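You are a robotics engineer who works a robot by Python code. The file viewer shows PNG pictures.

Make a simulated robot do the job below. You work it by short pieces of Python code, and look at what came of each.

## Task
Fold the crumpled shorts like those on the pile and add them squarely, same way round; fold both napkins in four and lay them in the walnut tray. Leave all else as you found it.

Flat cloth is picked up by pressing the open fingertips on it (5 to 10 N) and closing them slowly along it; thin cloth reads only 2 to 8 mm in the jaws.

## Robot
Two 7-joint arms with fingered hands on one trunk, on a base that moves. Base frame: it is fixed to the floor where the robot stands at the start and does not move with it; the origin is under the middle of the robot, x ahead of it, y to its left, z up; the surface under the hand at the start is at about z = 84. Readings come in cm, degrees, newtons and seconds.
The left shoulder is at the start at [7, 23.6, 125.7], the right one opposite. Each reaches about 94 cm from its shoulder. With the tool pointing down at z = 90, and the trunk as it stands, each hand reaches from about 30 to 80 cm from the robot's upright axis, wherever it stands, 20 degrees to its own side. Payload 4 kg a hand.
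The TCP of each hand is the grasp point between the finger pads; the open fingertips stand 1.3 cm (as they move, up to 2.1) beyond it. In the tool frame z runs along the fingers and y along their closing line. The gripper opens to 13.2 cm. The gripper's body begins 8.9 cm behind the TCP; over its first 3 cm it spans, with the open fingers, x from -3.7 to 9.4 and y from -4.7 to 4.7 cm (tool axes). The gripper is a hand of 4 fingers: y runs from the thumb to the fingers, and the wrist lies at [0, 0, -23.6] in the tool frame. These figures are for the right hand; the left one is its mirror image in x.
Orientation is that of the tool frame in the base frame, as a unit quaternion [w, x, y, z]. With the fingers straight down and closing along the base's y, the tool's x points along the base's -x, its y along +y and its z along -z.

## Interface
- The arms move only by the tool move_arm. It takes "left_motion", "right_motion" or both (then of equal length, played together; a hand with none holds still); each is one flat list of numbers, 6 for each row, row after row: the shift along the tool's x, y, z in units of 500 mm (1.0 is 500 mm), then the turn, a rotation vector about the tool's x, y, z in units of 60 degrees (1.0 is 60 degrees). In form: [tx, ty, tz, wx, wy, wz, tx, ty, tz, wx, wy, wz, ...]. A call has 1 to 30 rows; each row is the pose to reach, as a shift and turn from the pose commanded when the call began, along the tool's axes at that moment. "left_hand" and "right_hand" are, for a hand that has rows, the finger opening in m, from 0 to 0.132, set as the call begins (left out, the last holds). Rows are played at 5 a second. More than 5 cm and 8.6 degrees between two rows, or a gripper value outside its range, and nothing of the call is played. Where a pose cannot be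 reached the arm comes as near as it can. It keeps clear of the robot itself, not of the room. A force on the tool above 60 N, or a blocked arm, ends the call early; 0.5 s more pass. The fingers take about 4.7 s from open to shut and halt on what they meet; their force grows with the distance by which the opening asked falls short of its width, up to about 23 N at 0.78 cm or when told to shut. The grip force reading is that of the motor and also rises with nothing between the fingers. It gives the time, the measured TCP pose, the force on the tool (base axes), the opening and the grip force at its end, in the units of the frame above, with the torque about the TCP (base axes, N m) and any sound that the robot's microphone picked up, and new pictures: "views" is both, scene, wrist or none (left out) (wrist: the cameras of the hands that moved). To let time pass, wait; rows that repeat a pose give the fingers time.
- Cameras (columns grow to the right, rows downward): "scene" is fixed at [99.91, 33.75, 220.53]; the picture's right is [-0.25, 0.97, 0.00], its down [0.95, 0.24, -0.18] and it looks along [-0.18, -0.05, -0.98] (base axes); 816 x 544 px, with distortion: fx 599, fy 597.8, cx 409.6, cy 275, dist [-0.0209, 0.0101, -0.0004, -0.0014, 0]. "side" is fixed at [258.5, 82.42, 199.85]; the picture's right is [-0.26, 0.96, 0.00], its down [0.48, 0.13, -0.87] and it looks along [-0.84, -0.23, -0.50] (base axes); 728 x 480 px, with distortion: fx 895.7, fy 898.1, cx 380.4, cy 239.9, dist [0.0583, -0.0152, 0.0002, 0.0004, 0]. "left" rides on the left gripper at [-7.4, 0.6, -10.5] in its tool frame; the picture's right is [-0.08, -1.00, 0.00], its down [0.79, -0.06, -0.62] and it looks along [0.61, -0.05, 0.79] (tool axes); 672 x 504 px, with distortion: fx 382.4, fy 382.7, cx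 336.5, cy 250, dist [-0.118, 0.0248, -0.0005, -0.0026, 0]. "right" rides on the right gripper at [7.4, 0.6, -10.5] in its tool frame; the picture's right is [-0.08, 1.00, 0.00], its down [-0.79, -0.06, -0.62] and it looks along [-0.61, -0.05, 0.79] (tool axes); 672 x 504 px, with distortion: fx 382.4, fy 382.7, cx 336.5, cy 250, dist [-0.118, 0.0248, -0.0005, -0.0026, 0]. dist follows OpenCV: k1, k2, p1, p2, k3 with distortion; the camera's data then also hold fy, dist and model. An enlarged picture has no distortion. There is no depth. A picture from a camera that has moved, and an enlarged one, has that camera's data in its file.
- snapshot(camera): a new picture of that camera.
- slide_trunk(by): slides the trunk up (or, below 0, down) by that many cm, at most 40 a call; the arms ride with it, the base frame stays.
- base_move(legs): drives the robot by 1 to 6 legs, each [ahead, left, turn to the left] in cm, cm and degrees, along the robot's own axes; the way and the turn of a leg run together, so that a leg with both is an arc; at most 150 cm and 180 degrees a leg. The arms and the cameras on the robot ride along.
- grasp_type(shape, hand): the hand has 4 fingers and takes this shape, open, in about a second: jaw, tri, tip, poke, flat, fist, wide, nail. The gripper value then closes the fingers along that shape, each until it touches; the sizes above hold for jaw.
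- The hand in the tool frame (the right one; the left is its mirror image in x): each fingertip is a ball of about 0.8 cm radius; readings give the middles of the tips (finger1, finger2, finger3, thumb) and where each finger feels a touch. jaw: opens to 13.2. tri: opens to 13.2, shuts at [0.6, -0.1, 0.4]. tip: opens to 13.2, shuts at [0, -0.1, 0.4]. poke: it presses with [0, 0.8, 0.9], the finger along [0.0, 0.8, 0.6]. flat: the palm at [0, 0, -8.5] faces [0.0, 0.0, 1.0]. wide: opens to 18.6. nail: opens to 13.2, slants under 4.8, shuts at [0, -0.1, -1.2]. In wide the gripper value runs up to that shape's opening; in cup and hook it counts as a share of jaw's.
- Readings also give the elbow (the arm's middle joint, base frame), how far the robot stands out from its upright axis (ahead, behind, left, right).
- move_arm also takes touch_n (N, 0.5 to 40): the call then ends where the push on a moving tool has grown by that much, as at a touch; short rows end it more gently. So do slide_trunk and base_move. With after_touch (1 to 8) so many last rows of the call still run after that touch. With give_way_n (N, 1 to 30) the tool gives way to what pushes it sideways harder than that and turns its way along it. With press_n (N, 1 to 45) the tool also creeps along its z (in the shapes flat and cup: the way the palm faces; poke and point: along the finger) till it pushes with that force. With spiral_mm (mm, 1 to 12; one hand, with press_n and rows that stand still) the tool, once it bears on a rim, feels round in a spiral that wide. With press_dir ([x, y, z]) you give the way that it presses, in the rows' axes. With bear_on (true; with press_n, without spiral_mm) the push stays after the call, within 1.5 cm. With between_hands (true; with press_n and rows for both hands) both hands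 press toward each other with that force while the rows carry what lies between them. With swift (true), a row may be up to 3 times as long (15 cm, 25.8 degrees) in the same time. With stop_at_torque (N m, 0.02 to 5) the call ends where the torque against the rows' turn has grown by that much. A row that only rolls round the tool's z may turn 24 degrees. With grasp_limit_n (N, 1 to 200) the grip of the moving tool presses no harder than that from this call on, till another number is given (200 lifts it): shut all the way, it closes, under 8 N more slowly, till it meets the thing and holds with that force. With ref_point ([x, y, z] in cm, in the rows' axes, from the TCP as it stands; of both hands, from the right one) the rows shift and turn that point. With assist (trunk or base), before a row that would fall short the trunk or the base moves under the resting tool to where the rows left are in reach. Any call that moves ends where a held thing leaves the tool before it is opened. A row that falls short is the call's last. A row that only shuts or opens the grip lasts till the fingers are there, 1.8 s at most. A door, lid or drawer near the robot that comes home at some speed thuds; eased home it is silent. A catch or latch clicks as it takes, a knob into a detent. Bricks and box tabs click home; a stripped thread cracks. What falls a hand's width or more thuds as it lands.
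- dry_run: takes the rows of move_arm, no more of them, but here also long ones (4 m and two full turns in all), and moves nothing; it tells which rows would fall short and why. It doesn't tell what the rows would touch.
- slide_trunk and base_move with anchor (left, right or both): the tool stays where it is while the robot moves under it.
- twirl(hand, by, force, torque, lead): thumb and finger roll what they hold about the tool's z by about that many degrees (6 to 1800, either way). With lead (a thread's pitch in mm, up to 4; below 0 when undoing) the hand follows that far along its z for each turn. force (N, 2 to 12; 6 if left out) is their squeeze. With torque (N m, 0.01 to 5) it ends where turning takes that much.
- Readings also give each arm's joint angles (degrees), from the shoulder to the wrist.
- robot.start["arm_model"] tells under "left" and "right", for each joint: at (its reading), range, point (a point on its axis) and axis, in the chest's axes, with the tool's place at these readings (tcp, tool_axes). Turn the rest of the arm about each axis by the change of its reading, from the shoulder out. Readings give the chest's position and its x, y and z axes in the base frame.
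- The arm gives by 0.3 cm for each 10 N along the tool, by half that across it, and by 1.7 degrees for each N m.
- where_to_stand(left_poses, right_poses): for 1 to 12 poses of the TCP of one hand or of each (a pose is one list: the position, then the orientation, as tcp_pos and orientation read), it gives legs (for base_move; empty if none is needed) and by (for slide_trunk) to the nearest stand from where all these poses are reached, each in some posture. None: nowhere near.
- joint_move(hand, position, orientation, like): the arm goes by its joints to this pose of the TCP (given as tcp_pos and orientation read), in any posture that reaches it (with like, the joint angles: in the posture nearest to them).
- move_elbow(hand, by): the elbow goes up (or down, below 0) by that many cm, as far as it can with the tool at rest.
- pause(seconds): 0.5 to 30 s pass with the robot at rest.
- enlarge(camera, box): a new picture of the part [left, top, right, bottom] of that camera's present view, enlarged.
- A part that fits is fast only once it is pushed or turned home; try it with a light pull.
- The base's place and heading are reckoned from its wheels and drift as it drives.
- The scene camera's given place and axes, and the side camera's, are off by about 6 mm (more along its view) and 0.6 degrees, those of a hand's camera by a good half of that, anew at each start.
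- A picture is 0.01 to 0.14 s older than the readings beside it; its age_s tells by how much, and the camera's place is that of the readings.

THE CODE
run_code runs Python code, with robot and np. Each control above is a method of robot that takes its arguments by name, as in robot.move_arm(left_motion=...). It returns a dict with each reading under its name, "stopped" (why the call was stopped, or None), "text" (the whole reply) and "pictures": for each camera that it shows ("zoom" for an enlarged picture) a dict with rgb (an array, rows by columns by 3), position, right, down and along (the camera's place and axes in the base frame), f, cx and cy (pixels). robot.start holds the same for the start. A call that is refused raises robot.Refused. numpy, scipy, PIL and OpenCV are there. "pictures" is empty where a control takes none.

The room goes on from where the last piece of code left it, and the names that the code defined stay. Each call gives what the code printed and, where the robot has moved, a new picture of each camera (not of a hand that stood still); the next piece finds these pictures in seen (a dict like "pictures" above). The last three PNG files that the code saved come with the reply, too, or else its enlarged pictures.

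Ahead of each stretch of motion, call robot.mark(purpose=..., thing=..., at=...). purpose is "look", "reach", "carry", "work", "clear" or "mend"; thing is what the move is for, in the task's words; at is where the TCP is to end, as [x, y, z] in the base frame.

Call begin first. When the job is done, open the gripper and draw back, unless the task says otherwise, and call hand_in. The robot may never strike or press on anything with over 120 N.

Request:
begin()

```text
The code runs in /workdir/runs/start0.
t: 0.0
left_tcp_pos: [34.59, 43.94, 100.63]
left_orientation: [-0.004, -0.001, 1.0, 0.001]
left_force: [0.0, 0.0, 0.0]
left_torque: [0.0, 0.0, 0.0]
left_width: 13.18
left_gripper_force: 0.0
left_shape: jaw
left_fingertips: [[-2.35, 7.41, 0.41], [0.04, 7.37, 0.47], [2.3, 7.39, 0.56], [0.05, -7.62, 0.39]]
left_joint angles: [0.8, 121.4, -10.0, 131.2, -62.6, 17.8, -137.5]
left_elbow: [9.79, 53.51, 143.4]
right_tcp_pos: [55.55, 4.79, 95.83]
right_orientation: [-0.003, -0.004, 1.0, 0.0]
right_force: [0.0, 0.0, 0.0]
right_torque: [0.0, 0.0, 0.0]
right_width: 13.19
right_gripper_force: 0.1
right_shape: jaw
right_fingertips: [[2.3, 7.43, 0.5], [0.0, 7.46, 0.54], [-2.32, 7.44, 0.53], [0.03, -7.49, 0.45]]
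right_joint angles: [107.6, -2.7, -115.2, 75.5, -68.8, 23.6, 78.3]
right_elbow: [40.39, -19.1, 134.91]
trunk travel left (down, up): [-73.7, 20.3]
robot x, y, heading: [-0.36, 0.04, -0.1]
stands out: [60.0, 29.0, 62.0, 30.0]
chest position: [0.37, 0.27, 125.72]
chest axes: [[1.0, 0.0, -0.0031], [0.0, 1.0, -0.002], [0.0031, 0.002, 1.0]]
at 0 s; pictures: scene, right, left, side
```

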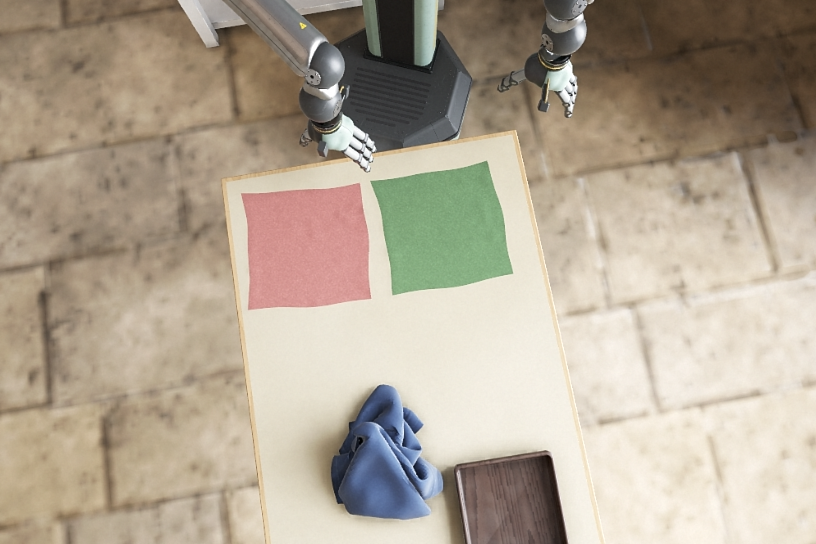

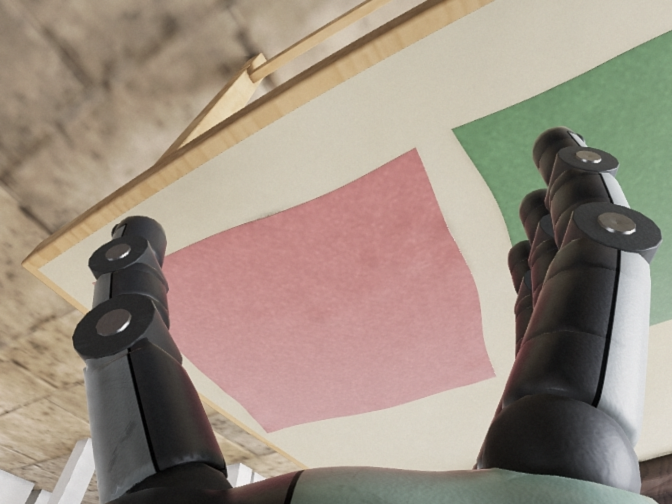

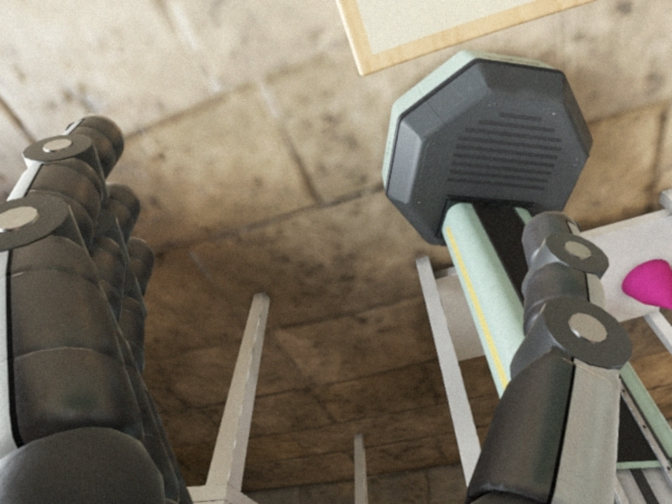

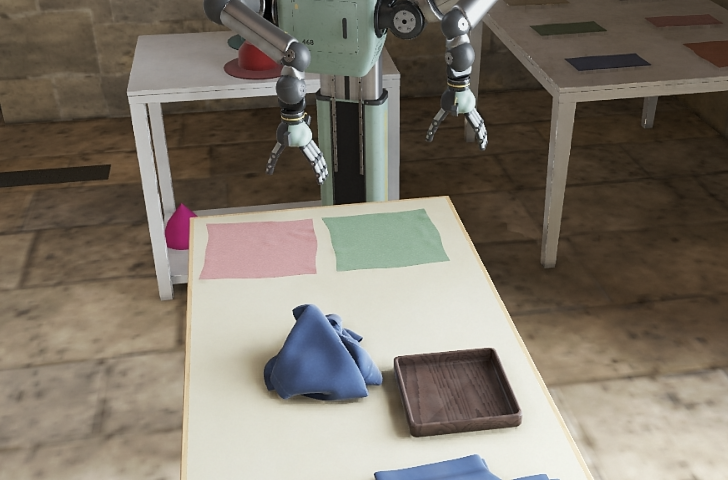

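```python
import numpy as np, cv2, json
from PIL import Image
print(robot.start.keys())
for k,v in robot.start['pictures'].items():
    print(k, {a:(b if a!='rgb' else b.shape) for a,b in v.items()})
print(json.dumps(robot.start['arm_model'],default=str))
r=robot.enlarge(camera='side',box=[330,380,630,480])
r=robot.enlarge(camera='side',box=[240,280,420,420])
r=robot.enlarge(camera='scene',box=[300,365,480,544])
```

```text
dict_keys(['stopped', 'text', 't', 'left_tcp_pos', 'left_orientation', 'left_force', 'left_torque', 'left_width', 'left_gripper_force', 'left_shape', 'left_fingertips', 'left_joint angles', 'left_elbow', 'right_tcp_pos', 'right_orientation', 'right_force', 'right_torque', 'right_width', 'right_gripper_force', 'right_shape', 'right_fingertips', 'right_joint angles', 'right_elbow', 'trunk travel left (down, up)', 'robot x, y, heading', 'stands out', 'chest position', 'chest axes', 'pictures', 'arm_model'])
scene {'position': array([ 99.91,  33.75, 220.53]), 'right': array([-0.2485,  0.9686,  0.    ]), 'down': array([ 0.9522,  0.2443, -0.1833]), 'along': array([-0.1775, -0.0455, -0.9831]), 'f': 599.0, 'cx': 409.6, 'cy': 275.0, 'fy': 597.8, 'dist': array([-0.0209,  0.0101, -0.0004, -0.0014,  0.    ]), 'model': 'radial', 'age_s': 0.038, 'rgb': (544, 816, 3)}
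right {'position': array([ 48.2 ,   5.34, 106.36]), 'right': array([ 6.980e-02,  9.976e-01, -4.000e-04]), 'down': array([ 0.7886, -0.0549,  0.6124]), 'along': array([ 0.6109, -0.0431, -0.7905]), 'f': 382.4, 'cx': 336.5, 'cy': 250.0, 'fy': 382.7, 'dist': array([-0.118 ,  0.0248, -0.0005, -0.0026,  0.    ]), 'model': 'radial', 'age_s': 0.027, 'rgb': (504, 672, 3)}
left {'position': array([ 42.13,  44.44, 110.98]), 'right': array([ 0.08  , -0.9968, -0.0028]), 'down': array([-0.7798, -0.0644,  0.6227]), 'along': array([-0.6209, -0.0476, -0.7825]), 'f': 382.4, 'cx': 336.5, 'cy': 250.0, 'fy': 382.7, 'dist': array([-0.118 ,  0.0248, -0.0005, -0.0026,  0.    ]), 'model': 'radial', 'age_s': 0.036, 'rgb': (504, 672, 3)}
side {'position': array([258.5 ,  82.42, 199.85]), 'right': array([-0.2647,  0.9643,  0.    ]), 'down': array([ 0.4823,  0.1324, -0.8659]), 'along': array([-0.8351, -0.2292, -0.5002]), 'f': 895.7, 'cx': 380.4, 'cy': 239.9, 'fy': 898.1, 'dist': array([ 0.0583, -0.0152,  0.0002,  0.0004,  0.    ]), 'model': 'radial', 'age_s': 0.021, 'rgb': (480, 728, 3)}
{"left": {"at": [0.81, 121.42, -9.96, 131.15, -62.64, 17.77, -137.5], "range": [[-66.0, 170.0], [-23.0, 147.0], [-147.0, 147.0], [2.0, 144.0], [-84.0, 84.0], [-115.0, 115.0], [-172.0, 172.0]], "point": [[6.61, 15.98, 0.08], [6.61, 23.3, 0.09], [6.52, 32.19, 5.54], [9.4, 53.2, 17.85], [32.41, 41.59, 6.42], [34.01, 43.4, -1.04], [34.0, 43.43, -6.54]], "axis": [[0.0, -1.0, -0.002], [0.9999, 0.0, 0.0173], [0.009, -0.8524, -0.5228], [-0.1584, 0.515, -0.8424], [-0.6429, -0.7013, -0.3079], [-0.7383, 0.6744, 0.0056], [0.0021, -0.0059, 1.0]], "slides": [false, false, false, false, false, false, false], "tcp": [33.96, 43.54, -24.68], "tool_axes": [[-1.0, -0.0015, 0.0021], [-0.0014, 1.0, 0.0059], [-0.0021, 0.0059, -1.0]]}, "right":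 {"at": [107.56, -2.68, -115.24, 75.49, -68.84, 23.55, 78.28], "range": [[-66.0, 170.0], [-23.0, 147.0], [-147.0, 147.0], [2.0, 144.0], [-84.0, 84.0], [-115.0, 115.0], [-172.0, 172.0]], "point": [[6.61, -16.47, 0.02], [6.61, -23.8, 0.0], [16.53, -23.32, 3.17], [39.94, -19.36, 9.27], [51.87, 4.92, 1.34], [54.95, 4.33, -5.86], [54.95, 4.35, -11.36]], "axis": [[0.0, -1.0, -0.002], [0.3046, 0.0019, -0.9525], [0.9514, 0.0461, 0.3044], [-0.2945, 0.4243, 0.8563], [0.8986, -0.182, 0.3993], [0.197, 0.9804, 0.0036], [0.0003, 0.0036, -1.0]], "slides": [false, false, false, false, false, false, false], "tcp": [54.96, 4.42, -29.49], "tool_axes": [[-1.0, -0.0063, -0.0003], [-0.0063, 1.0, 0.0036], [0.0003, 0.0036, -1.0]]}}
at 0 s; pictures: 002_zoom.png, 003_zoom.png, 004_zoom.png
```

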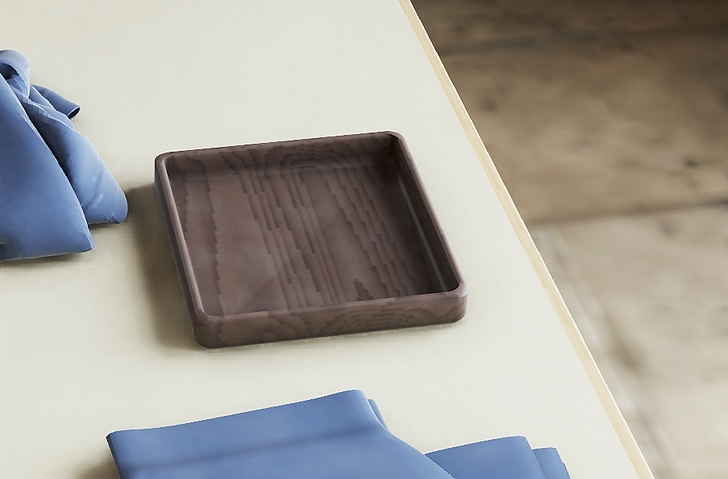

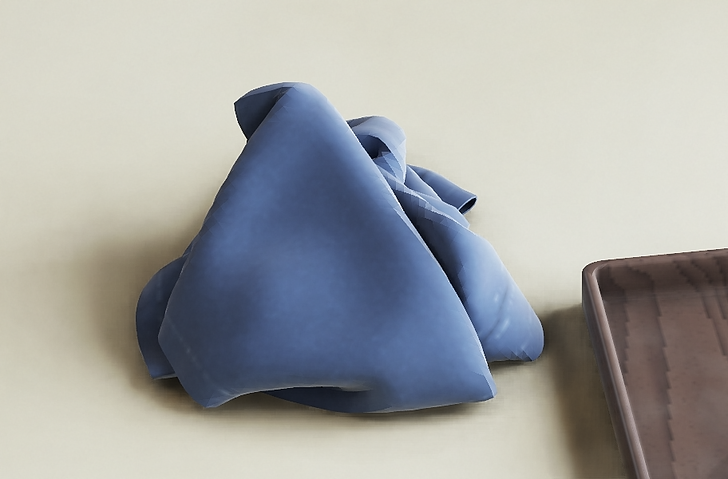

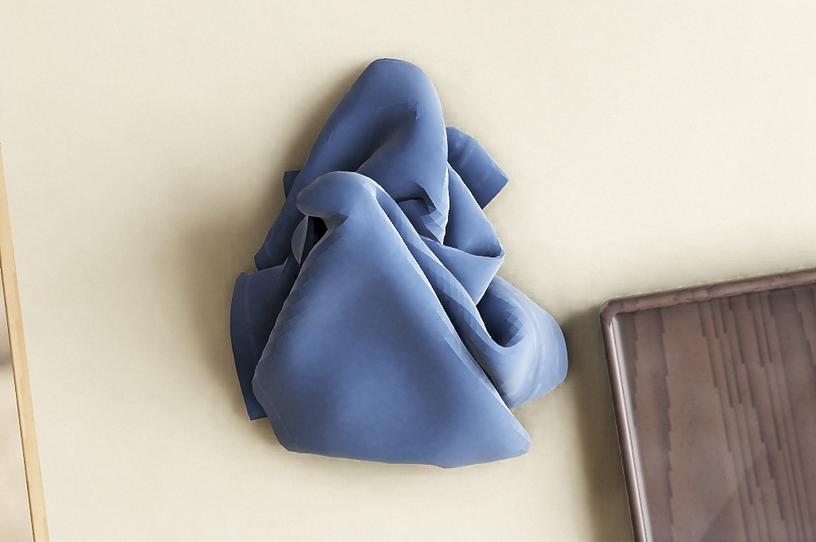

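```python
from scipy.spatial.transform import Rotation as Rot, Slerp
def camR(c): return np.array([c['right'],c['down'],c['along']],float)
def camK(c): return np.array([[c['f'],0,c['cx']],[0,c.get('fy',c['f']),c['cy']],[0,0,1.]])
def camD(c): return np.array(c.get('dist',np.zeros(5)),float)
def ray(c,u,v):
    p=cv2.undistortPoints(np.array([[[u,v]]],float),camK(c),camD(c))[0,0]
    d=camR(c).T@np.array([p[0],p[1],1.]); return d/np.linalg.norm(d)
def bp(c,u,v,z=84.):
    d=ray(c,u,v); o=np.array(c['position'],float); return o+d*(z-o[2])/d[2]
def proj(c,P):
    P=np.asarray(P,float).reshape(-1,3)
    q=(P-np.array(c['position']))@camR(c).T
    x=q[:,0]/q[:,2]; y=q[:,1]/q[:,2]; D=camD(c); r2=x*x+y*y
    f=1+D[0]*r2+D[1]*r2*r2+D[4]*r2**3
    xd=x*f+2*D[2]*x*y+D[3]*(r2+2*x*x); yd=y*f+D[2]*(r2+2*y*y)+2*D[3]*x*y
    K=camK(c); uv=np.stack([K[0,0]*xd+K[0,2],K[1,1]*yd+K[1,2]],1)
    uv[(q[:,2]<=0)|(r2>2.2)]=-1e4
    return uv
def tri(c1,uv1,c2,uv2):
    o1=np.array(c1['position']);o2=np.array(c2['position']);d1=ray(c1,*uv1);d2=ray(c2,*uv2)
    t=np.linalg.lstsq(np.stack([d1,-d2],1),o2-o1,rcond=None)[0]
    a=o1+d1*t[0];b=o2+d2*t[1]; return (a+b)/2,np.linalg.norm(a-b)
def top(c,x0,x1,y0,y1,z=84.,s=8,grid=10,name=None):
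    # image: columns = +y, rows = +x
    xs=np.arange(x0,x1,1/s); ys=np.arange(y0,y1,1/s)
    X,Y=np.meshgrid(xs,ys,indexing='ij')
    uv=proj(c,np.stack([X.ravel(),Y.ravel(),np.full(X.size,z)],1)).astype(np.float32)
    im=cv2.remap(np.ascontiguousarray(c['rgb']),uv[:,0].reshape(X.shape),uv[:,1].reshape(X.shape),cv2.INTER_CUBIC)
    if grid:
        ov=im.copy()
        for x in np.arange(np.ceil(x0/grid)*grid,x1,grid):
            r=int(round((x-x0)*s)); cv2.line(ov,(0,r),(im.shape[1],r),(0,0,0),1)
        for y in np.arange(np.ceil(y0/grid)*grid,y1,grid):
            r=int(round((y-y0)*s)); cv2.line(ov,(r,0),(r,im.shape[0]),(0,0,0),1)
        im=cv2.addWeighted(im,0.75,ov,0.25,0)
        for x in np.arange(np.ceil(x0/grid)*grid,x1,grid):
            r=int(round((x-x0)*s)); cv2.putText(im,'x%d'%x,(2,r-2),0,0.4,(255,0,0),1)
        for y in np.arange(np.ceil(y0/grid)*grid,y1,grid):
            r=int(round((y-y0)*s)); cv2.putText(im,'y%d'%y,(r+2,12),0,0.4,(255,0,0),1)
    if name: Image.fromarray(im).save(name)
    return im
S0=robot.start['pictures']
a=top(S0['scene'],30,200,-30,80,s=6,name='a.png')
b=top(S0['side'],30,200,-30,80,s=6,name='b.png')
for n,(p,q) in dict(tabL=((222,178),(190,218)),tabR=((517,130),(449,196)),p1=((242,193),(207,224)),p2=((360,183),(313,219)),p3=((371,298),(317,273)),p4=((249,309),(200,279)),g1=((371,180),(322,218)),g2=((487,161),(425,209)),g3=((513,273),(450,260)),g4=((392,295),(337,271))).items():
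    print(n,tri(S0['scene'],p,S0['side'],q),bp(S0['scene'],*p),bp(S0['side'],*q))
```

```text
tabL (array([ 63.09124634, -24.24660916,  81.34310112]), np.float64(2.420553355849242)) [ 63.49269178 -21.93309129  84.        ] [ 67.31394271 -23.22461551  84.        ]
tabR (array([34.21755586, 42.51785207, 83.49994085]), np.float64(2.829281477519618)) [33.92471186 43.82959136 84.        ] [36.12679406 41.46938647 84.        ]
p1 (array([ 65.63645914, -18.07857434,  81.78527049]), np.float64(2.2061907293539016)) [ 65.89738889 -16.16235482  84.        ] [ 69.16215894 -17.41438725  84.        ]
p2 (array([56.39808183,  9.07673433, 82.5856828 ]), np.float64(2.2626688389953453)) [56.51570374 10.40275168 84.        ] [59.06547982  8.85782995 84.        ]
p3 (array([82.86439755, 19.12483293, 82.97488066]), np.float64(1.9701453790310823)) [82.69433587 20.16693019 84.        ] [84.62749914 18.72385875 84.        ]
p4 (array([92.32617921, -7.68067216, 82.38889435]), np.float64(1.858727026684958)) [92.12982046 -6.29214491 84.        ] [94.57951068 -7.45849868 84.        ]
g1 (array([55.02353607, 11.32405246, 82.51604614]), np.float64(2.5079067595704094)) [55.13595898 12.7505055  84.        ] [57.89102023 11.01531087 84.        ]
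g2 (array([43.67791122, 37.45362054, 83.36120088]), np.float64(2.3258886370679828)) [43.53721473 38.53801872 84.        ] [45.50722459 36.6745801  84.        ]
g3 (array([69.12658971, 49.56758707, 83.77030198]), np.float64(2.15590457025392)) [68.83336835 50.57981597 84.        ] [70.11679219 48.6743407  84.        ]
g4 (array([81.00705997, 23.6783346 , 83.21515705]), np.float64(1.9737958411513283)) [80.81655489 24.67085643 84.        ] [82.47217694 23.13073633 84.        ]
at 0 s; pictures: a.png, b.png
```

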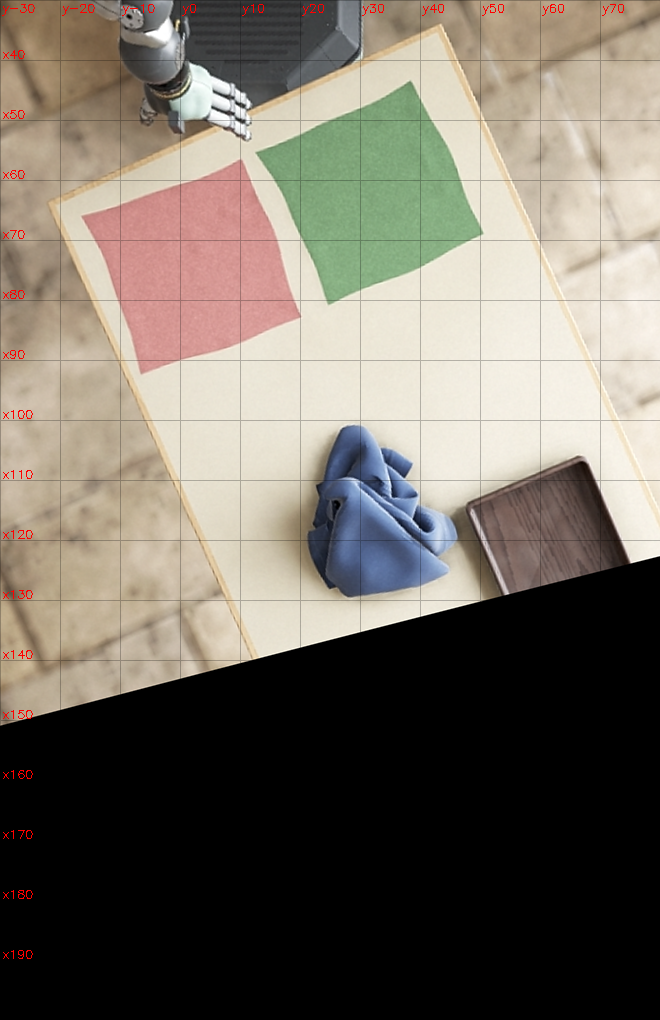

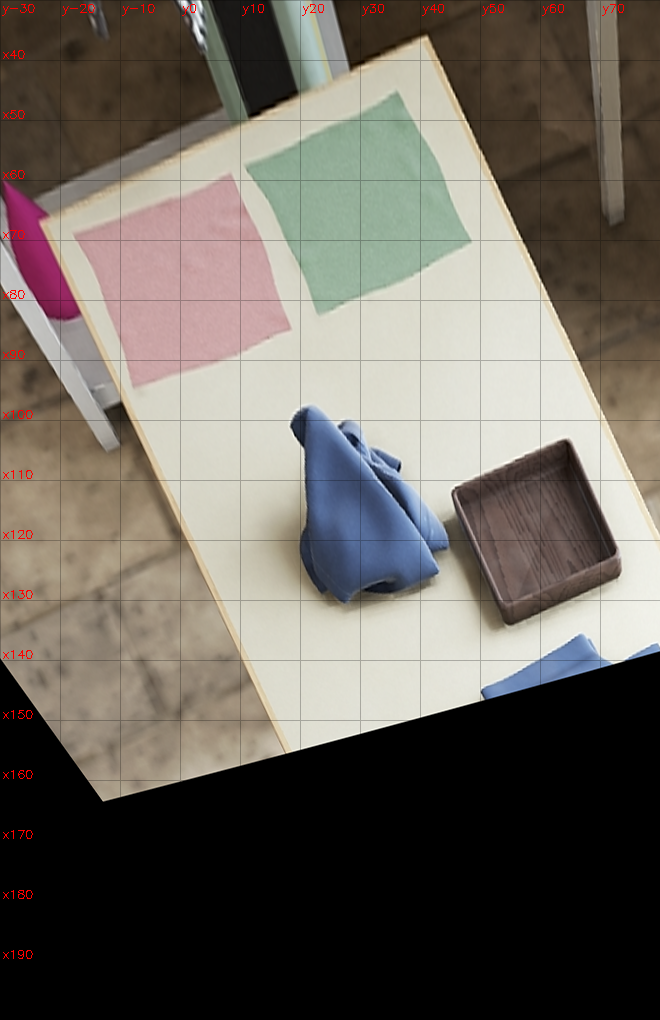

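```python
import time
TH=np.radians(24.3); U=np.array([np.cos(TH),np.sin(TH),0]); V=np.array([-np.sin(TH),np.cos(TH),0]); O=np.array([63.5,-21.9,0]); Z=np.array([0,0,1.])
def W(u,v,z=84.): return O+u*U+v*V+z*Z
def T(P): P=np.asarray(P,float); return np.stack([(P-O)@U,(P-O)@V,P[...,2]],-1)
def topT(c,u0,u1,v0,v1,z=84.,s=8,grid=10,name=None):
    us=np.arange(u0,u1,1/s); vs=np.arange(v0,v1,1/s)
    X,Y=np.meshgrid(us,vs,indexing='ij')
    P=O+X.reshape(-1,1)*U+Y.reshape(-1,1)*V+z*Z
    uv=proj(c,P).astype(np.float32)
    im=cv2.remap(np.ascontiguousarray(c['rgb']),uv[:,0].reshape(X.shape),uv[:,1].reshape(X.shape),cv2.INTER_CUBIC)
    if grid:
        ov=im.copy()
        for x in np.arange(np.ceil(u0/grid)*grid,u1,grid):
            r=int(round((x-u0)*s)); cv2.line(ov,(0,r),(im.shape[1],r),(0,0,0),1)
        for y in np.arange(np.ceil(v0/grid)*grid,v1,grid):
            r=int(round((y-v0)*s)); cv2.line(ov,(r,0),(r,im.shape[0]),(0,0,0),1)
        im=cv2.addWeighted(im,0.8,ov,0.2,0)
        for x in np.arange(np.ceil(u0/grid)*grid,u1,grid):
            r=int(round((x-u0)*s)); cv2.putText(im,'u%d'%x,(2,r-2),0,0.4,(255,0,0),1)
        for y in np.arange(np.ceil(v0/grid)*grid,v1,grid):
            r=int(round((y-v0)*s)); cv2.putText(im,'v%d'%y,(r+2,12),0,0.4,(255,0,0),1)
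    if name: Image.fromarray(im).save(name)
    return im
np.set_printoptions(precision=2,suppress=True,linewidth=160)
for n,p in dict(otherleg=(549,266),otherleg2=(648,127),shelf1=(166,298)).items(): print(n,bp(S0['side'],*p,z=0),T(bp(S0['side'],*p,z=0)))
for p in [(556,92),(728,76)]: print('other top',bp(S0['side'],*p,z=76),T(bp(S0['side'],*p,z=76)))
for p in [(374,473),(479,454),(505,478),(546,474)]: print(T(bp(S0['side'],*p,z=87)))
r=robot.enlarge(camera='side',box=[360,420,580,480]); z1=r['pictures']['zoom']
Image.fromarray(z1['rgb']).resize((z1['rgb'].shape[1]*2,z1['rgb'].shape[0]*2),Image.BICUBIC).save('a.png')
im=np.hstack([topT(S0['scene'],-10,130,-10,85,s=6),topT(S0['side'],-10,130,-10,85,s=6)])
Image.fromarray(im).save('b.png')
```

```text
otherleg [-72.8   65.58   0.  ] [-88.23 135.82   0.  ]
otherleg2 [-238.07  103.1     0.  ] [-223.41  238.03    0.  ]
shelf1 [ -7.78 -79.59   0.  ] [-88.71 -23.24   0.  ]
other top [-75.53  60.77  76.  ] [-92.7  132.56  76.  ]
other top [-110.41  124.66   76.  ] [-98.19 205.14  76.  ]
[107.06  31.6   87.  ]
[105.35  50.74  87.  ]
[111.66  53.7   87.  ]
[111.81  60.95  87.  ]
at 0 s; pictures: a.png, b.png
```

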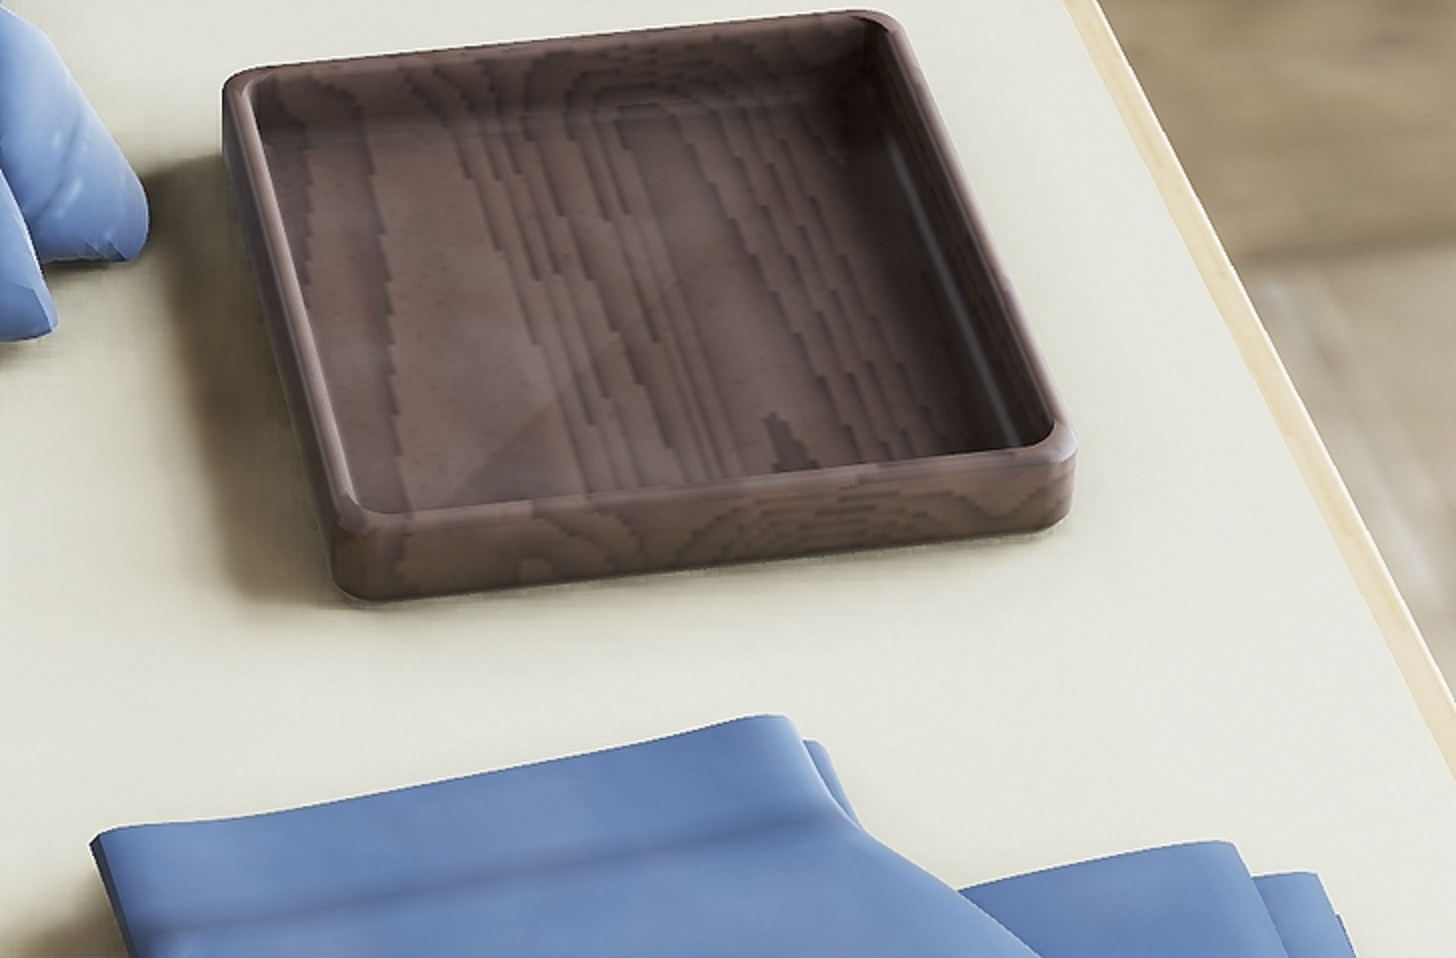

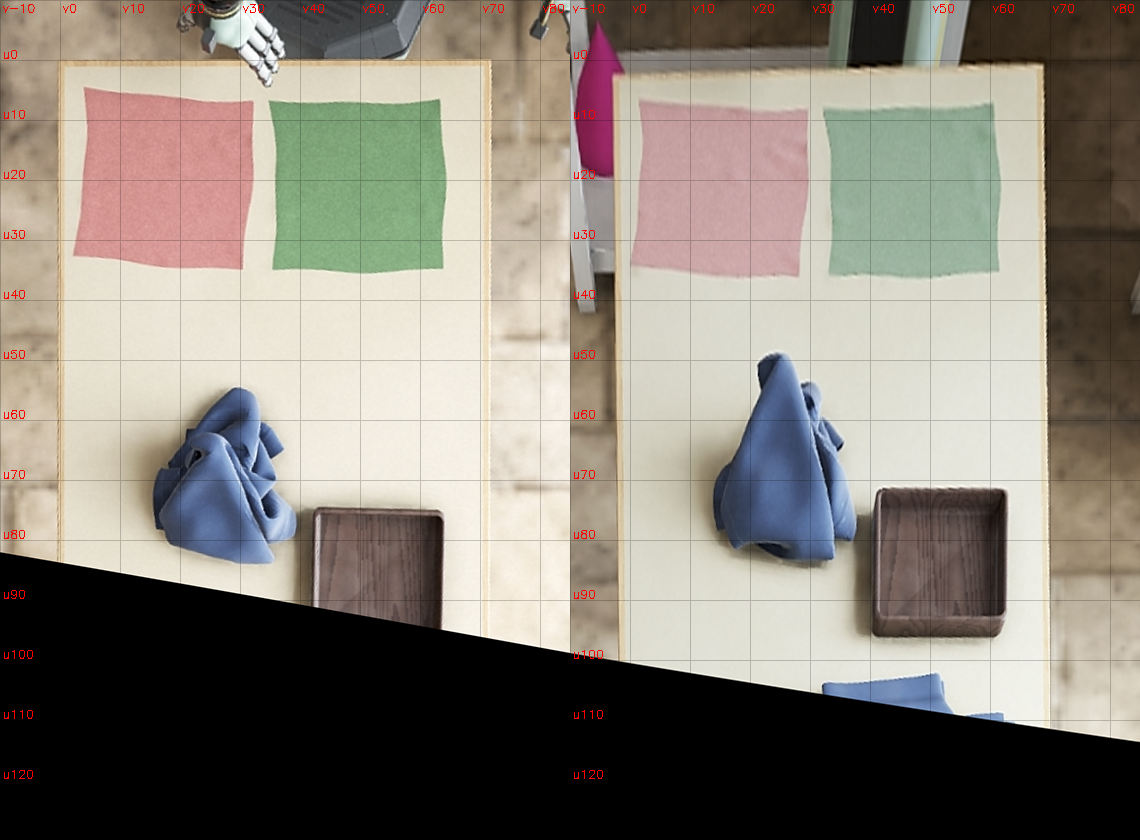

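```python
R0=S0['right']
for n,(p,q) in dict(tabL=((222,178),(22,263)),p2=((360,183),(416,148)),p3=((371,298),(495,376)),p4=((249,309),(268,432)),g1=((371,180),(452,128))).items():
    print(n,tri(S0['scene'],p,R0,q),T(bp(S0['scene'],*p)),T(bp(R0,*q)),T(bp(R0,*q,z=83.5)))
print('left cam', T(bp(S0['left'],362,75)), T(bp(S0['scene'],517,130)))
r=robot.enlarge(camera='scene',box=[270,0,600,220])
r=robot.enlarge(camera='side',box=[180,0,520,230])
r=robot.enlarge(camera='right',box=[100,0,400,225])
```

```text
tabL (array([ 64.13, -21.04,  85.07]), np.float64(1.037561457673309)) [-0.02 -0.03 84.  ] [ 1.5  -0.45 84.  ] [ 1.59 -1.15 83.5 ]
p2 (array([57.12,  9.99, 85.02]), np.float64(1.294344520466566)) [ 6.93 32.31 84.  ] [ 7.81 31.04 84.  ] [ 8.05 31.04 83.5 ]
p3 (array([82.87, 19.8 , 84.1 ]), np.float64(0.8283075060633495)) [34.8  30.44 84.  ] [35.   29.61 84.  ] [35.84 29.58 83.5 ]
p4 (array([92.17, -6.06, 84.5 ]), np.float64(0.1654208802589467)) [32.52  2.44 84.  ] [33.46  2.09 84.  ] [34.27  1.44 83.5 ]
g1 (array([55.89, 12.2 , 84.93]), np.float64(1.6529259309156081)) [ 6.64 35.02 84.  ] [ 7.62 33.49 84.  ] [ 7.85 33.54 83.5 ]
left cam [ 1.22 69.86 84.  ] [ 0.09 72.08 84.  ]
at 0 s; pictures: 006_zoom.png, 007_zoom.png, 008_zoom.png
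```

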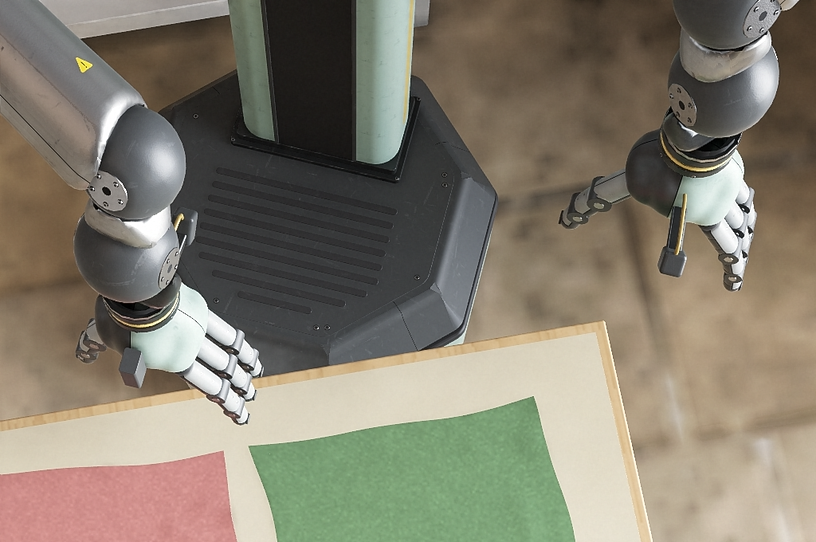

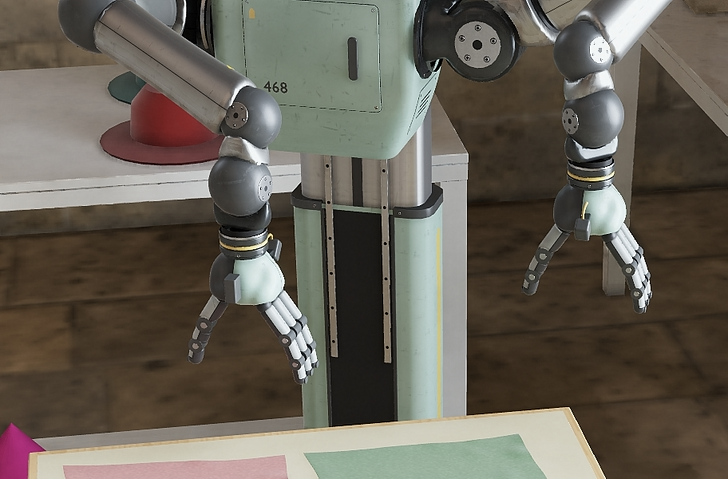

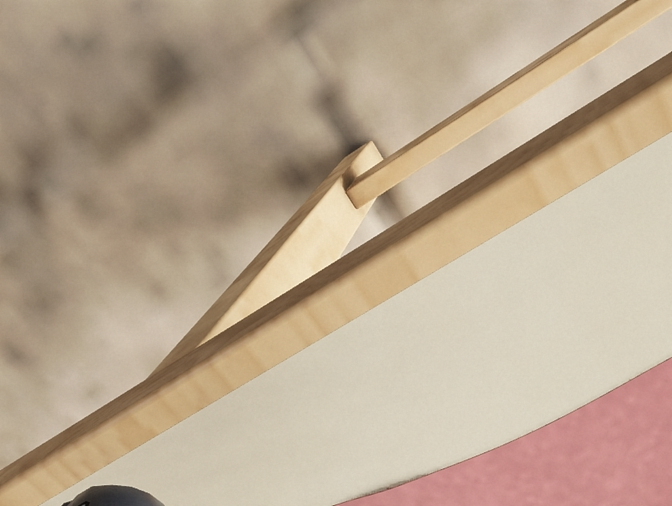

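```python
AM=robot.start['arm_model']
def fk(side,q,full=False):
    m=AM[side]; R=np.eye(3); t=np.zeros(3); pts=[];axs=[]
    for i in range(7):
        a=np.array(m['axis'][i]);a=a/np.linalg.norm(a);p=np.array(m['point'][i])
        pts.append(R@p+t); axs.append(R@a)
        Ri=Rot.from_rotvec(a*np.radians(q[i]-m['at'][i])).as_matrix()
        t=R@(p-Ri@p)+t; R=R@Ri
    P=R@np.array(m['tcp'])+t; A=R@np.array(m['tool_axes']).T
    return (P,A,np.array(pts),np.array(axs)) if full else (P,A)
for s in ('left','right'):
    P,A,pts,axs=fk(s,np.zeros(7),True); print(s,P,'\n',A,'\n',pts,'\n',axs)
im=np.hstack([topT(S0['scene'],-120,160,-130,180,z=0,s=2.5,grid=20),topT(S0['side'],-120,160,-130,180,z=0,s=2.5,grid=20)])
Image.fromarray(im).save('a.png')
r=robot.enlarge(camera='scene',box=[320,375,450,462])
r['pictures']['zoom'].keys()
Image.fromarray(r['pictures']['zoom']['rgb']).save('b.png')
r=robot.enlarge(camera='scene',box=[320,440,450,527])
Image.fromarray(r['pictures']['zoom']['rgb']).save('c.png')
```

```text
left [  6.92  23.48 -94.16] 
 [[ 0.  1.  0.]
 [ 1. -0.  0.]
 [ 0.  0. -1.]] 
 [[  6.61  15.98   0.08]
 [  6.61  23.3    0.09]
 [  6.65  23.32 -10.34]
 [  9.86  23.37 -34.65]
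 [  6.82  23.42 -62.68]
 [  6.84  23.43 -70.52]
 [  6.86  23.45 -76.02]] 
 [[ 0. -1. -0.]
 [ 1.  0.  0.]
 [-0. -0.  1.]
 [ 0. -1. -0.]
 [ 1. -0.  0.]
 [-0. -1. -0.]
 [-0. -0.  1.]]
right [  6.9  -23.63 -94.23] 
 [[-0.  1.  0.]
 [ 1.  0.  0.]
 [ 0.  0. -1.]] 
 [[  6.61 -16.47   0.02]
 [  6.6  -23.8    0.01]
 [  6.63 -23.78 -10.42]
 [  9.84 -23.74 -34.72]
 [  6.79 -23.68 -62.75]
 [  6.82 -23.67 -70.6 ]
 [  6.84 -23.66 -76.1 ]] 
 [[ 0. -1. -0.]
 [-1.  0. -0.]
 [ 0.  0. -1.]
 [ 0. -1. -0.]
 [-1. -0. -0.]
 [ 0. -1. -0.]
 [ 0.  0. -1.]]
at 0 s; pictures: a.png, b.png, c.png
```

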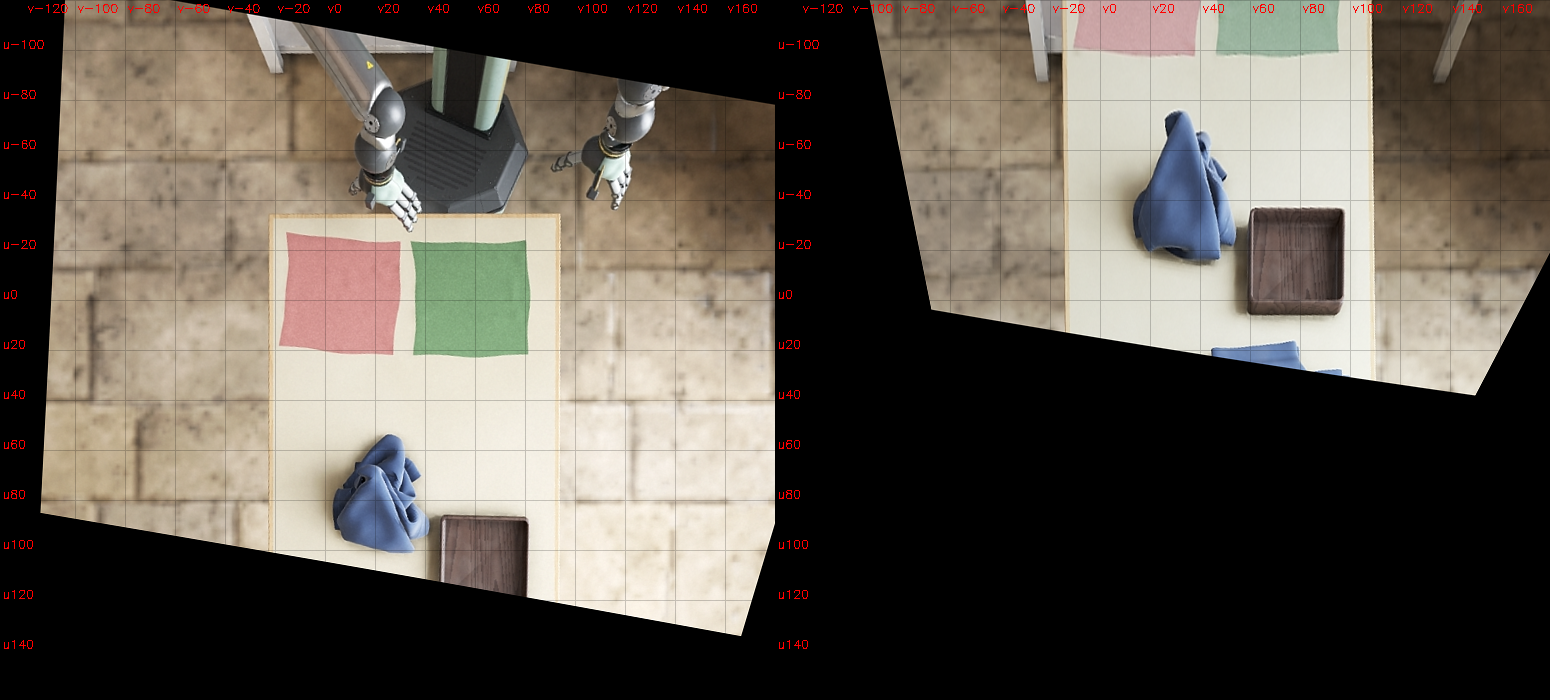

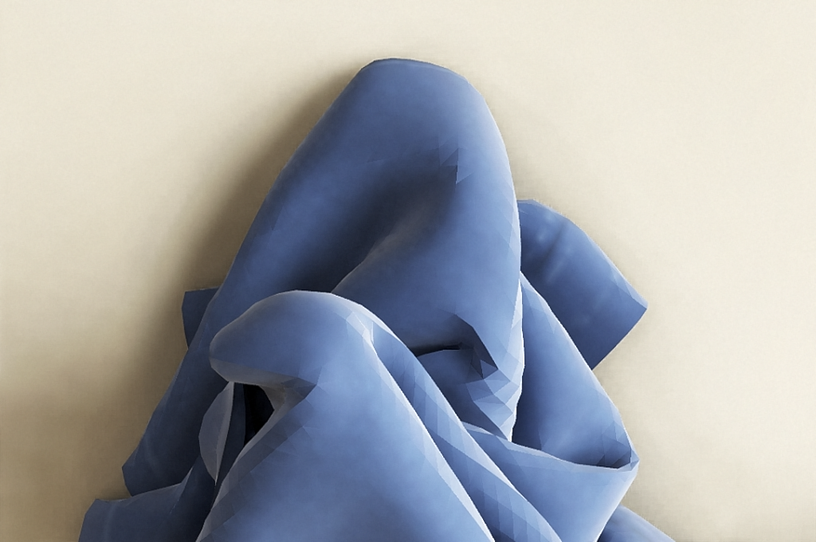

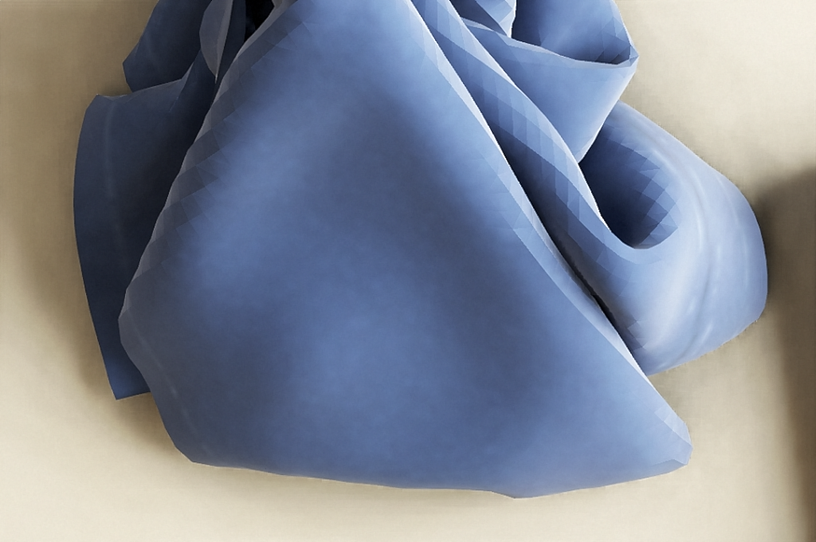

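```python
from scipy.interpolate import PchipInterpolator
st=dict(robot.start)
def q2R(q): return Rot.from_quat([q[1],q[2],q[3],q[0]]).as_matrix()
def R2q(R):
    q=Rot.from_matrix(R).as_quat(); return [float(q[3]),float(q[0]),float(q[1]),float(q[2])]
def cur(s): return np.array(st[s+'_tcp_pos'],float), q2R(st[s+'_orientation'])
def upd(r):
    for k,v in r.items():
        if k!='pictures': st[k]=v
    return r
def oriW(phi,tilt=0,tdir=0):
    # phi: heading (base frame, deg) of thumb->fingers; tilt: fingers lean toward heading tdir
    p=np.radians(phi); y=np.array([np.cos(p),np.sin(p),0]); z=np.array([0,0,-1.]); R=np.stack([np.cross(y,z),y,z],1)
    t=np.radians(tdir); ax=np.cross(z,[np.cos(t),np.sin(t),0])
    return Rot.from_rotvec(ax*np.radians(tilt)).as_matrix()@R
def oriT(phi,tilt=0,tdir=0): return oriW(phi+24.3,tilt,tdir+24.3)
def dense(p0,R0,wps,n=400):
    Ps=np.array([p0]+[w[0] for w in wps],float); Rs=[R0]+[w[1] for w in wps]
    return Ps,Rs
def plan(targets,step=4.5,astep=8.0,ease=True,nmin=1,smooth=True,starts=None):
    # targets: {side:[(P,R),...]} equal waypoint counts; returns {side:[(P,R) rows]}
    D={}
    for s,w in targets.items():
        p0,R0=(starts[s] if starts else cur(s)); D[s]=dense(p0,R0,w)
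    k=len(next(iter(D.values()))[0])
    seg=np.zeros(k-1)
    for s,(Ps,Rs) in D.items():
        for i in range(k-1):
            seg[i]=max(seg[i],np.linalg.norm(Ps[i+1]-Ps[i])/step,np.degrees(Rot.from_matrix(Rs[i].T@Rs[i+1]).magnitude())/astep,1e-3)
    tt=np.r_[0,np.cumsum(seg)]
    F={}
    for s,(Ps,Rs) in D.items():
        fp=PchipInterpolator(tt,Ps) if (smooth and k>2) else (lambda t,Ps=Ps: np.stack([np.interp(t,tt,Ps[:,j]) for j in range(3)],-1))
        F[s]=(fp,Slerp(tt,Rot.from_matrix(np.array(Rs))))
    td=np.linspace(0,tt[-1],600); c=np.zeros(599)
    for s,(fp,fr) in F.items():
        P=fp(td); Rr=fr(td)
        c=np.maximum(c,np.maximum(np.linalg.norm(np.diff(P,axis=0),axis=1)/step,np.degrees((Rr[:-1].inv()*Rr[1:]).magnitude())/astep))
    C=np.r_[0,np.cumsum(c+1e-9)]
    L=C[-1]
    n=max(nmin,int(np.ceil(L+(1.0 if ease and L>1.5 else 0))))
    w=np.ones(n)
    if ease and L>1.5 and n>2: w[0]=w[-1]=0.5
    sc=np.cumsum(w)/w.sum()*L
    tr=np.clip(np.interp(sc,C,td),0,tt[-1])
    return {s:list(zip(fp(tr),fr(tr).as_matrix())) for s,(fp,fr) in F.items()}
def rows(s,poses,start=None):
    p0,R0=start if start is not None else cur(s); out=[]
    for P,R in poses:
        out+=list(R0.T@(np.asarray(P)-p0)/50.)+list(Rot.from_matrix(R0.T@R).as_rotvec()/np.radians(60))
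    return [float(x) for x in out]
def show(r=None):
    r=r or st
    print('t',r.get('t'),'stopped:',r.get('stopped'))
    for s in ('left','right'):
        P,R=cur(s); y=R[:,1]
        print(' ',s,'T',T(P),'phiT %.1f'%(np.degrees(np.arctan2(y[1],y[0]))-24.3),'tilt %.1f'%np.degrees(np.arccos(np.clip(-R[2,2],-1,1))),'F',st[s+'_force'],'w',st[s+'_width'],'g',st[s+'_gripper_force'],'q',st[s+'_joint angles'],'elb',T(st[s+'_elbow']))
def play(pl,lh=None,rh=None,**kw):
    n=len(next(iter(pl.values()))); r=None
    nch=int(np.ceil(n/30)); b=np.linspace(0,n,nch+1).round().astype(int)
    for i in range(nch):
        a={s+'_motion':rows(s,p[b[i]:b[i+1]]) for s,p in pl.items()}
        if lh is not None and i==0: a['left_hand']=lh/100
        if rh is not None and i==0: a['right_hand']=rh/100
        r=upd(robot.move_arm(**a,**kw))
        if r['stopped']: break
    return r
def dry(pl):
    n=len(next(iter(pl.values()))); idx=np.unique(np.linspace(0,n-1,min(n,30)).round().astype(int))
    r=robot.dry_run(**{s+'_motion':rows(s,[p[i] for i in idx]) for s,p in pl.items()}); print(n,'rows;',r['text']); return r
tg={'left':[(np.array([42,24,114.]),oriW(-45-90))],'right':[(np.array([46,-28,120.]),oriW(-35+90))]}
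pl=plan(tg); dry(pl)
print(np.degrees(Rot.from_matrix(cur('left')[1].T@tg['left'][0][1]).as_rotvec()))
```

```text
18 rows; every row is in reach
left fingertips at the last pose, as now bent (base frame): [[35.0, 20.3, 113.6], [36.6, 18.6, 113.6], [38.2, 17.0, 113.6], [47.2, 29.2, 113.7]]
right fingertips at the last pose, as now bent (base frame): [[48.2, -20.7, 119.6], [50.0, -22.1, 119.6], [51.9, -23.4, 119.6], [41.5, -34.2, 119.6]]
[   0.6    -0.09 -134.88]
at 0 s; pictures: scene, side
```

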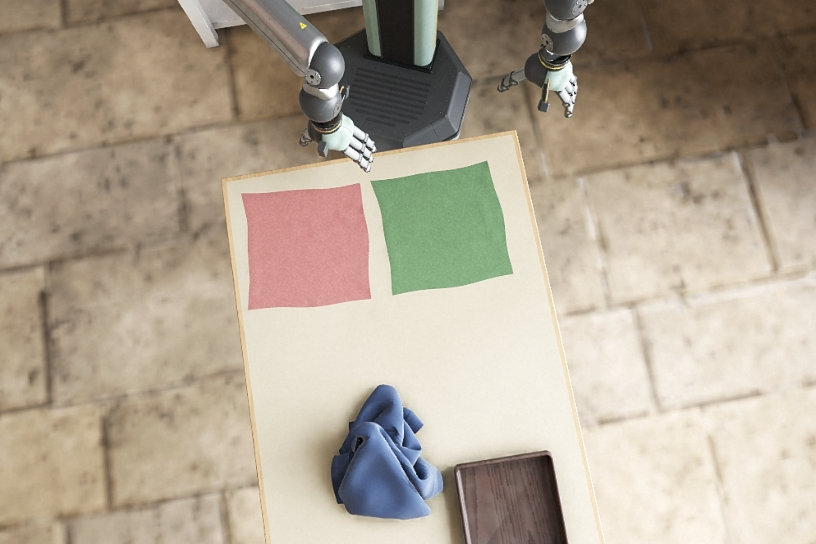

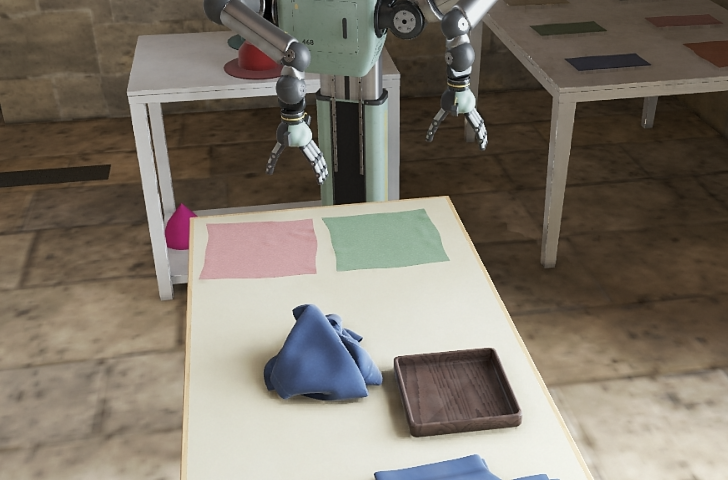

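```python
robot.mark(purpose='reach',thing='crumpled shorts',at=[float(x) for x in W(70,20,114)])
r=play(pl); show(r)
def basepose():
    x,y,h=st['robot x, y, heading']; t=T([x,y,0]); return np.array([t[0],t[1],h-24.3])
def rot2(a): a=np.radians(a); return np.array([[np.cos(a),-np.sin(a)],[np.sin(a),np.cos(a)]])
b=basepose(); print(b)
d=rot2(-b[2])@(np.array([-45,2.])-b[:2])
d2=rot2(-b[2])@np.array([0,-70.7])
r=upd(robot.base_move(legs=[[float(d[0]),float(d[1]),0],[float(d2[0]),float(d2[1]),90]])); print(r['text']); print(basepose())
```

```text
t 4.7 stopped: None
  left T [ -0.88  50.57 114.07] phiT -159.4 tilt 0.3 F [0.2, -0.1, 0.0] w 13.18 g 0.1 q [-23.8, 139.5, 44.1, 125.5, -66.6, 39.8, 28.3] elb [-12.08  78.22 150.39]
  right T [-18.71   1.57 119.99] phiT 30.5 tilt 0.1 F [0.2, 0.0, 0.2] w 13.19 g 0.0 q [155.3, 40.7, -133.5, 110.4, -81.4, 43.8, 89.5] elb [-48.4   -2.95 150.22]
[-49.17  46.28 -24.4 ]
t: 11.7
left_tcp_pos: [58.54, -20.57, 114.06]
left_orientation: [0.003, 0.922, 0.387, 0.0]
left_force: [0.2, 0.0, 0.4]
left_torque: [0.01, 0.04, 0.01]
left_width: 13.18
left_gripper_force: 0.1
left_shape: jaw
left_fingertips: [[-2.35, 7.41, 0.41], [0.04, 7.37, 0.47], [2.3, 7.39, 0.56], [0.05, -7.62, 0.39]]
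left_joint angles: [-23.8, 139.5, 44.1, 125.5, -66.6, 39.8, 28.3]
left_elbow: [38.2, -42.51, 150.41]
right_tcp_pos: [110.49, -15.88, 120.03]
right_orientation: [0.001, -0.467, 0.884, 0.0]
right_force: [0.2, 0.1, 0.2]
right_torque: [-0.03, 0.03, 0.01]
right_width: 13.19
right_gripper_force: 0.1
right_shape: jaw
right_fingertips: [[2.3, 7.43, 0.5], [0.0, 7.46, 0.54], [-2.32, 7.44, 0.53], [0.03, -7.49, 0.45]]
right_joint angles: [155.3, 40.5, -133.4, 110.2, -81.4, 43.9, 89.4]
right_elbow: [127.0, -40.89, 150.21]
trunk travel left (down, up): [-73.7, 20.3]
robot x, y, heading: [82.78, -61.99, 91.0]
stands out: [53.0, 29.0, 53.0, 53.0]
chest position: [82.97, -61.73, 125.77]
chest axes: [[-0.0135, 0.9999, -0.0031], [-0.9999, -0.0135, 0.0004], [0.0003, 0.0032, 1.0]]
cut short: leg 2
[  1.07 -44.47  66.7 ]
at 12 s; pictures: scene, right, left, side
```

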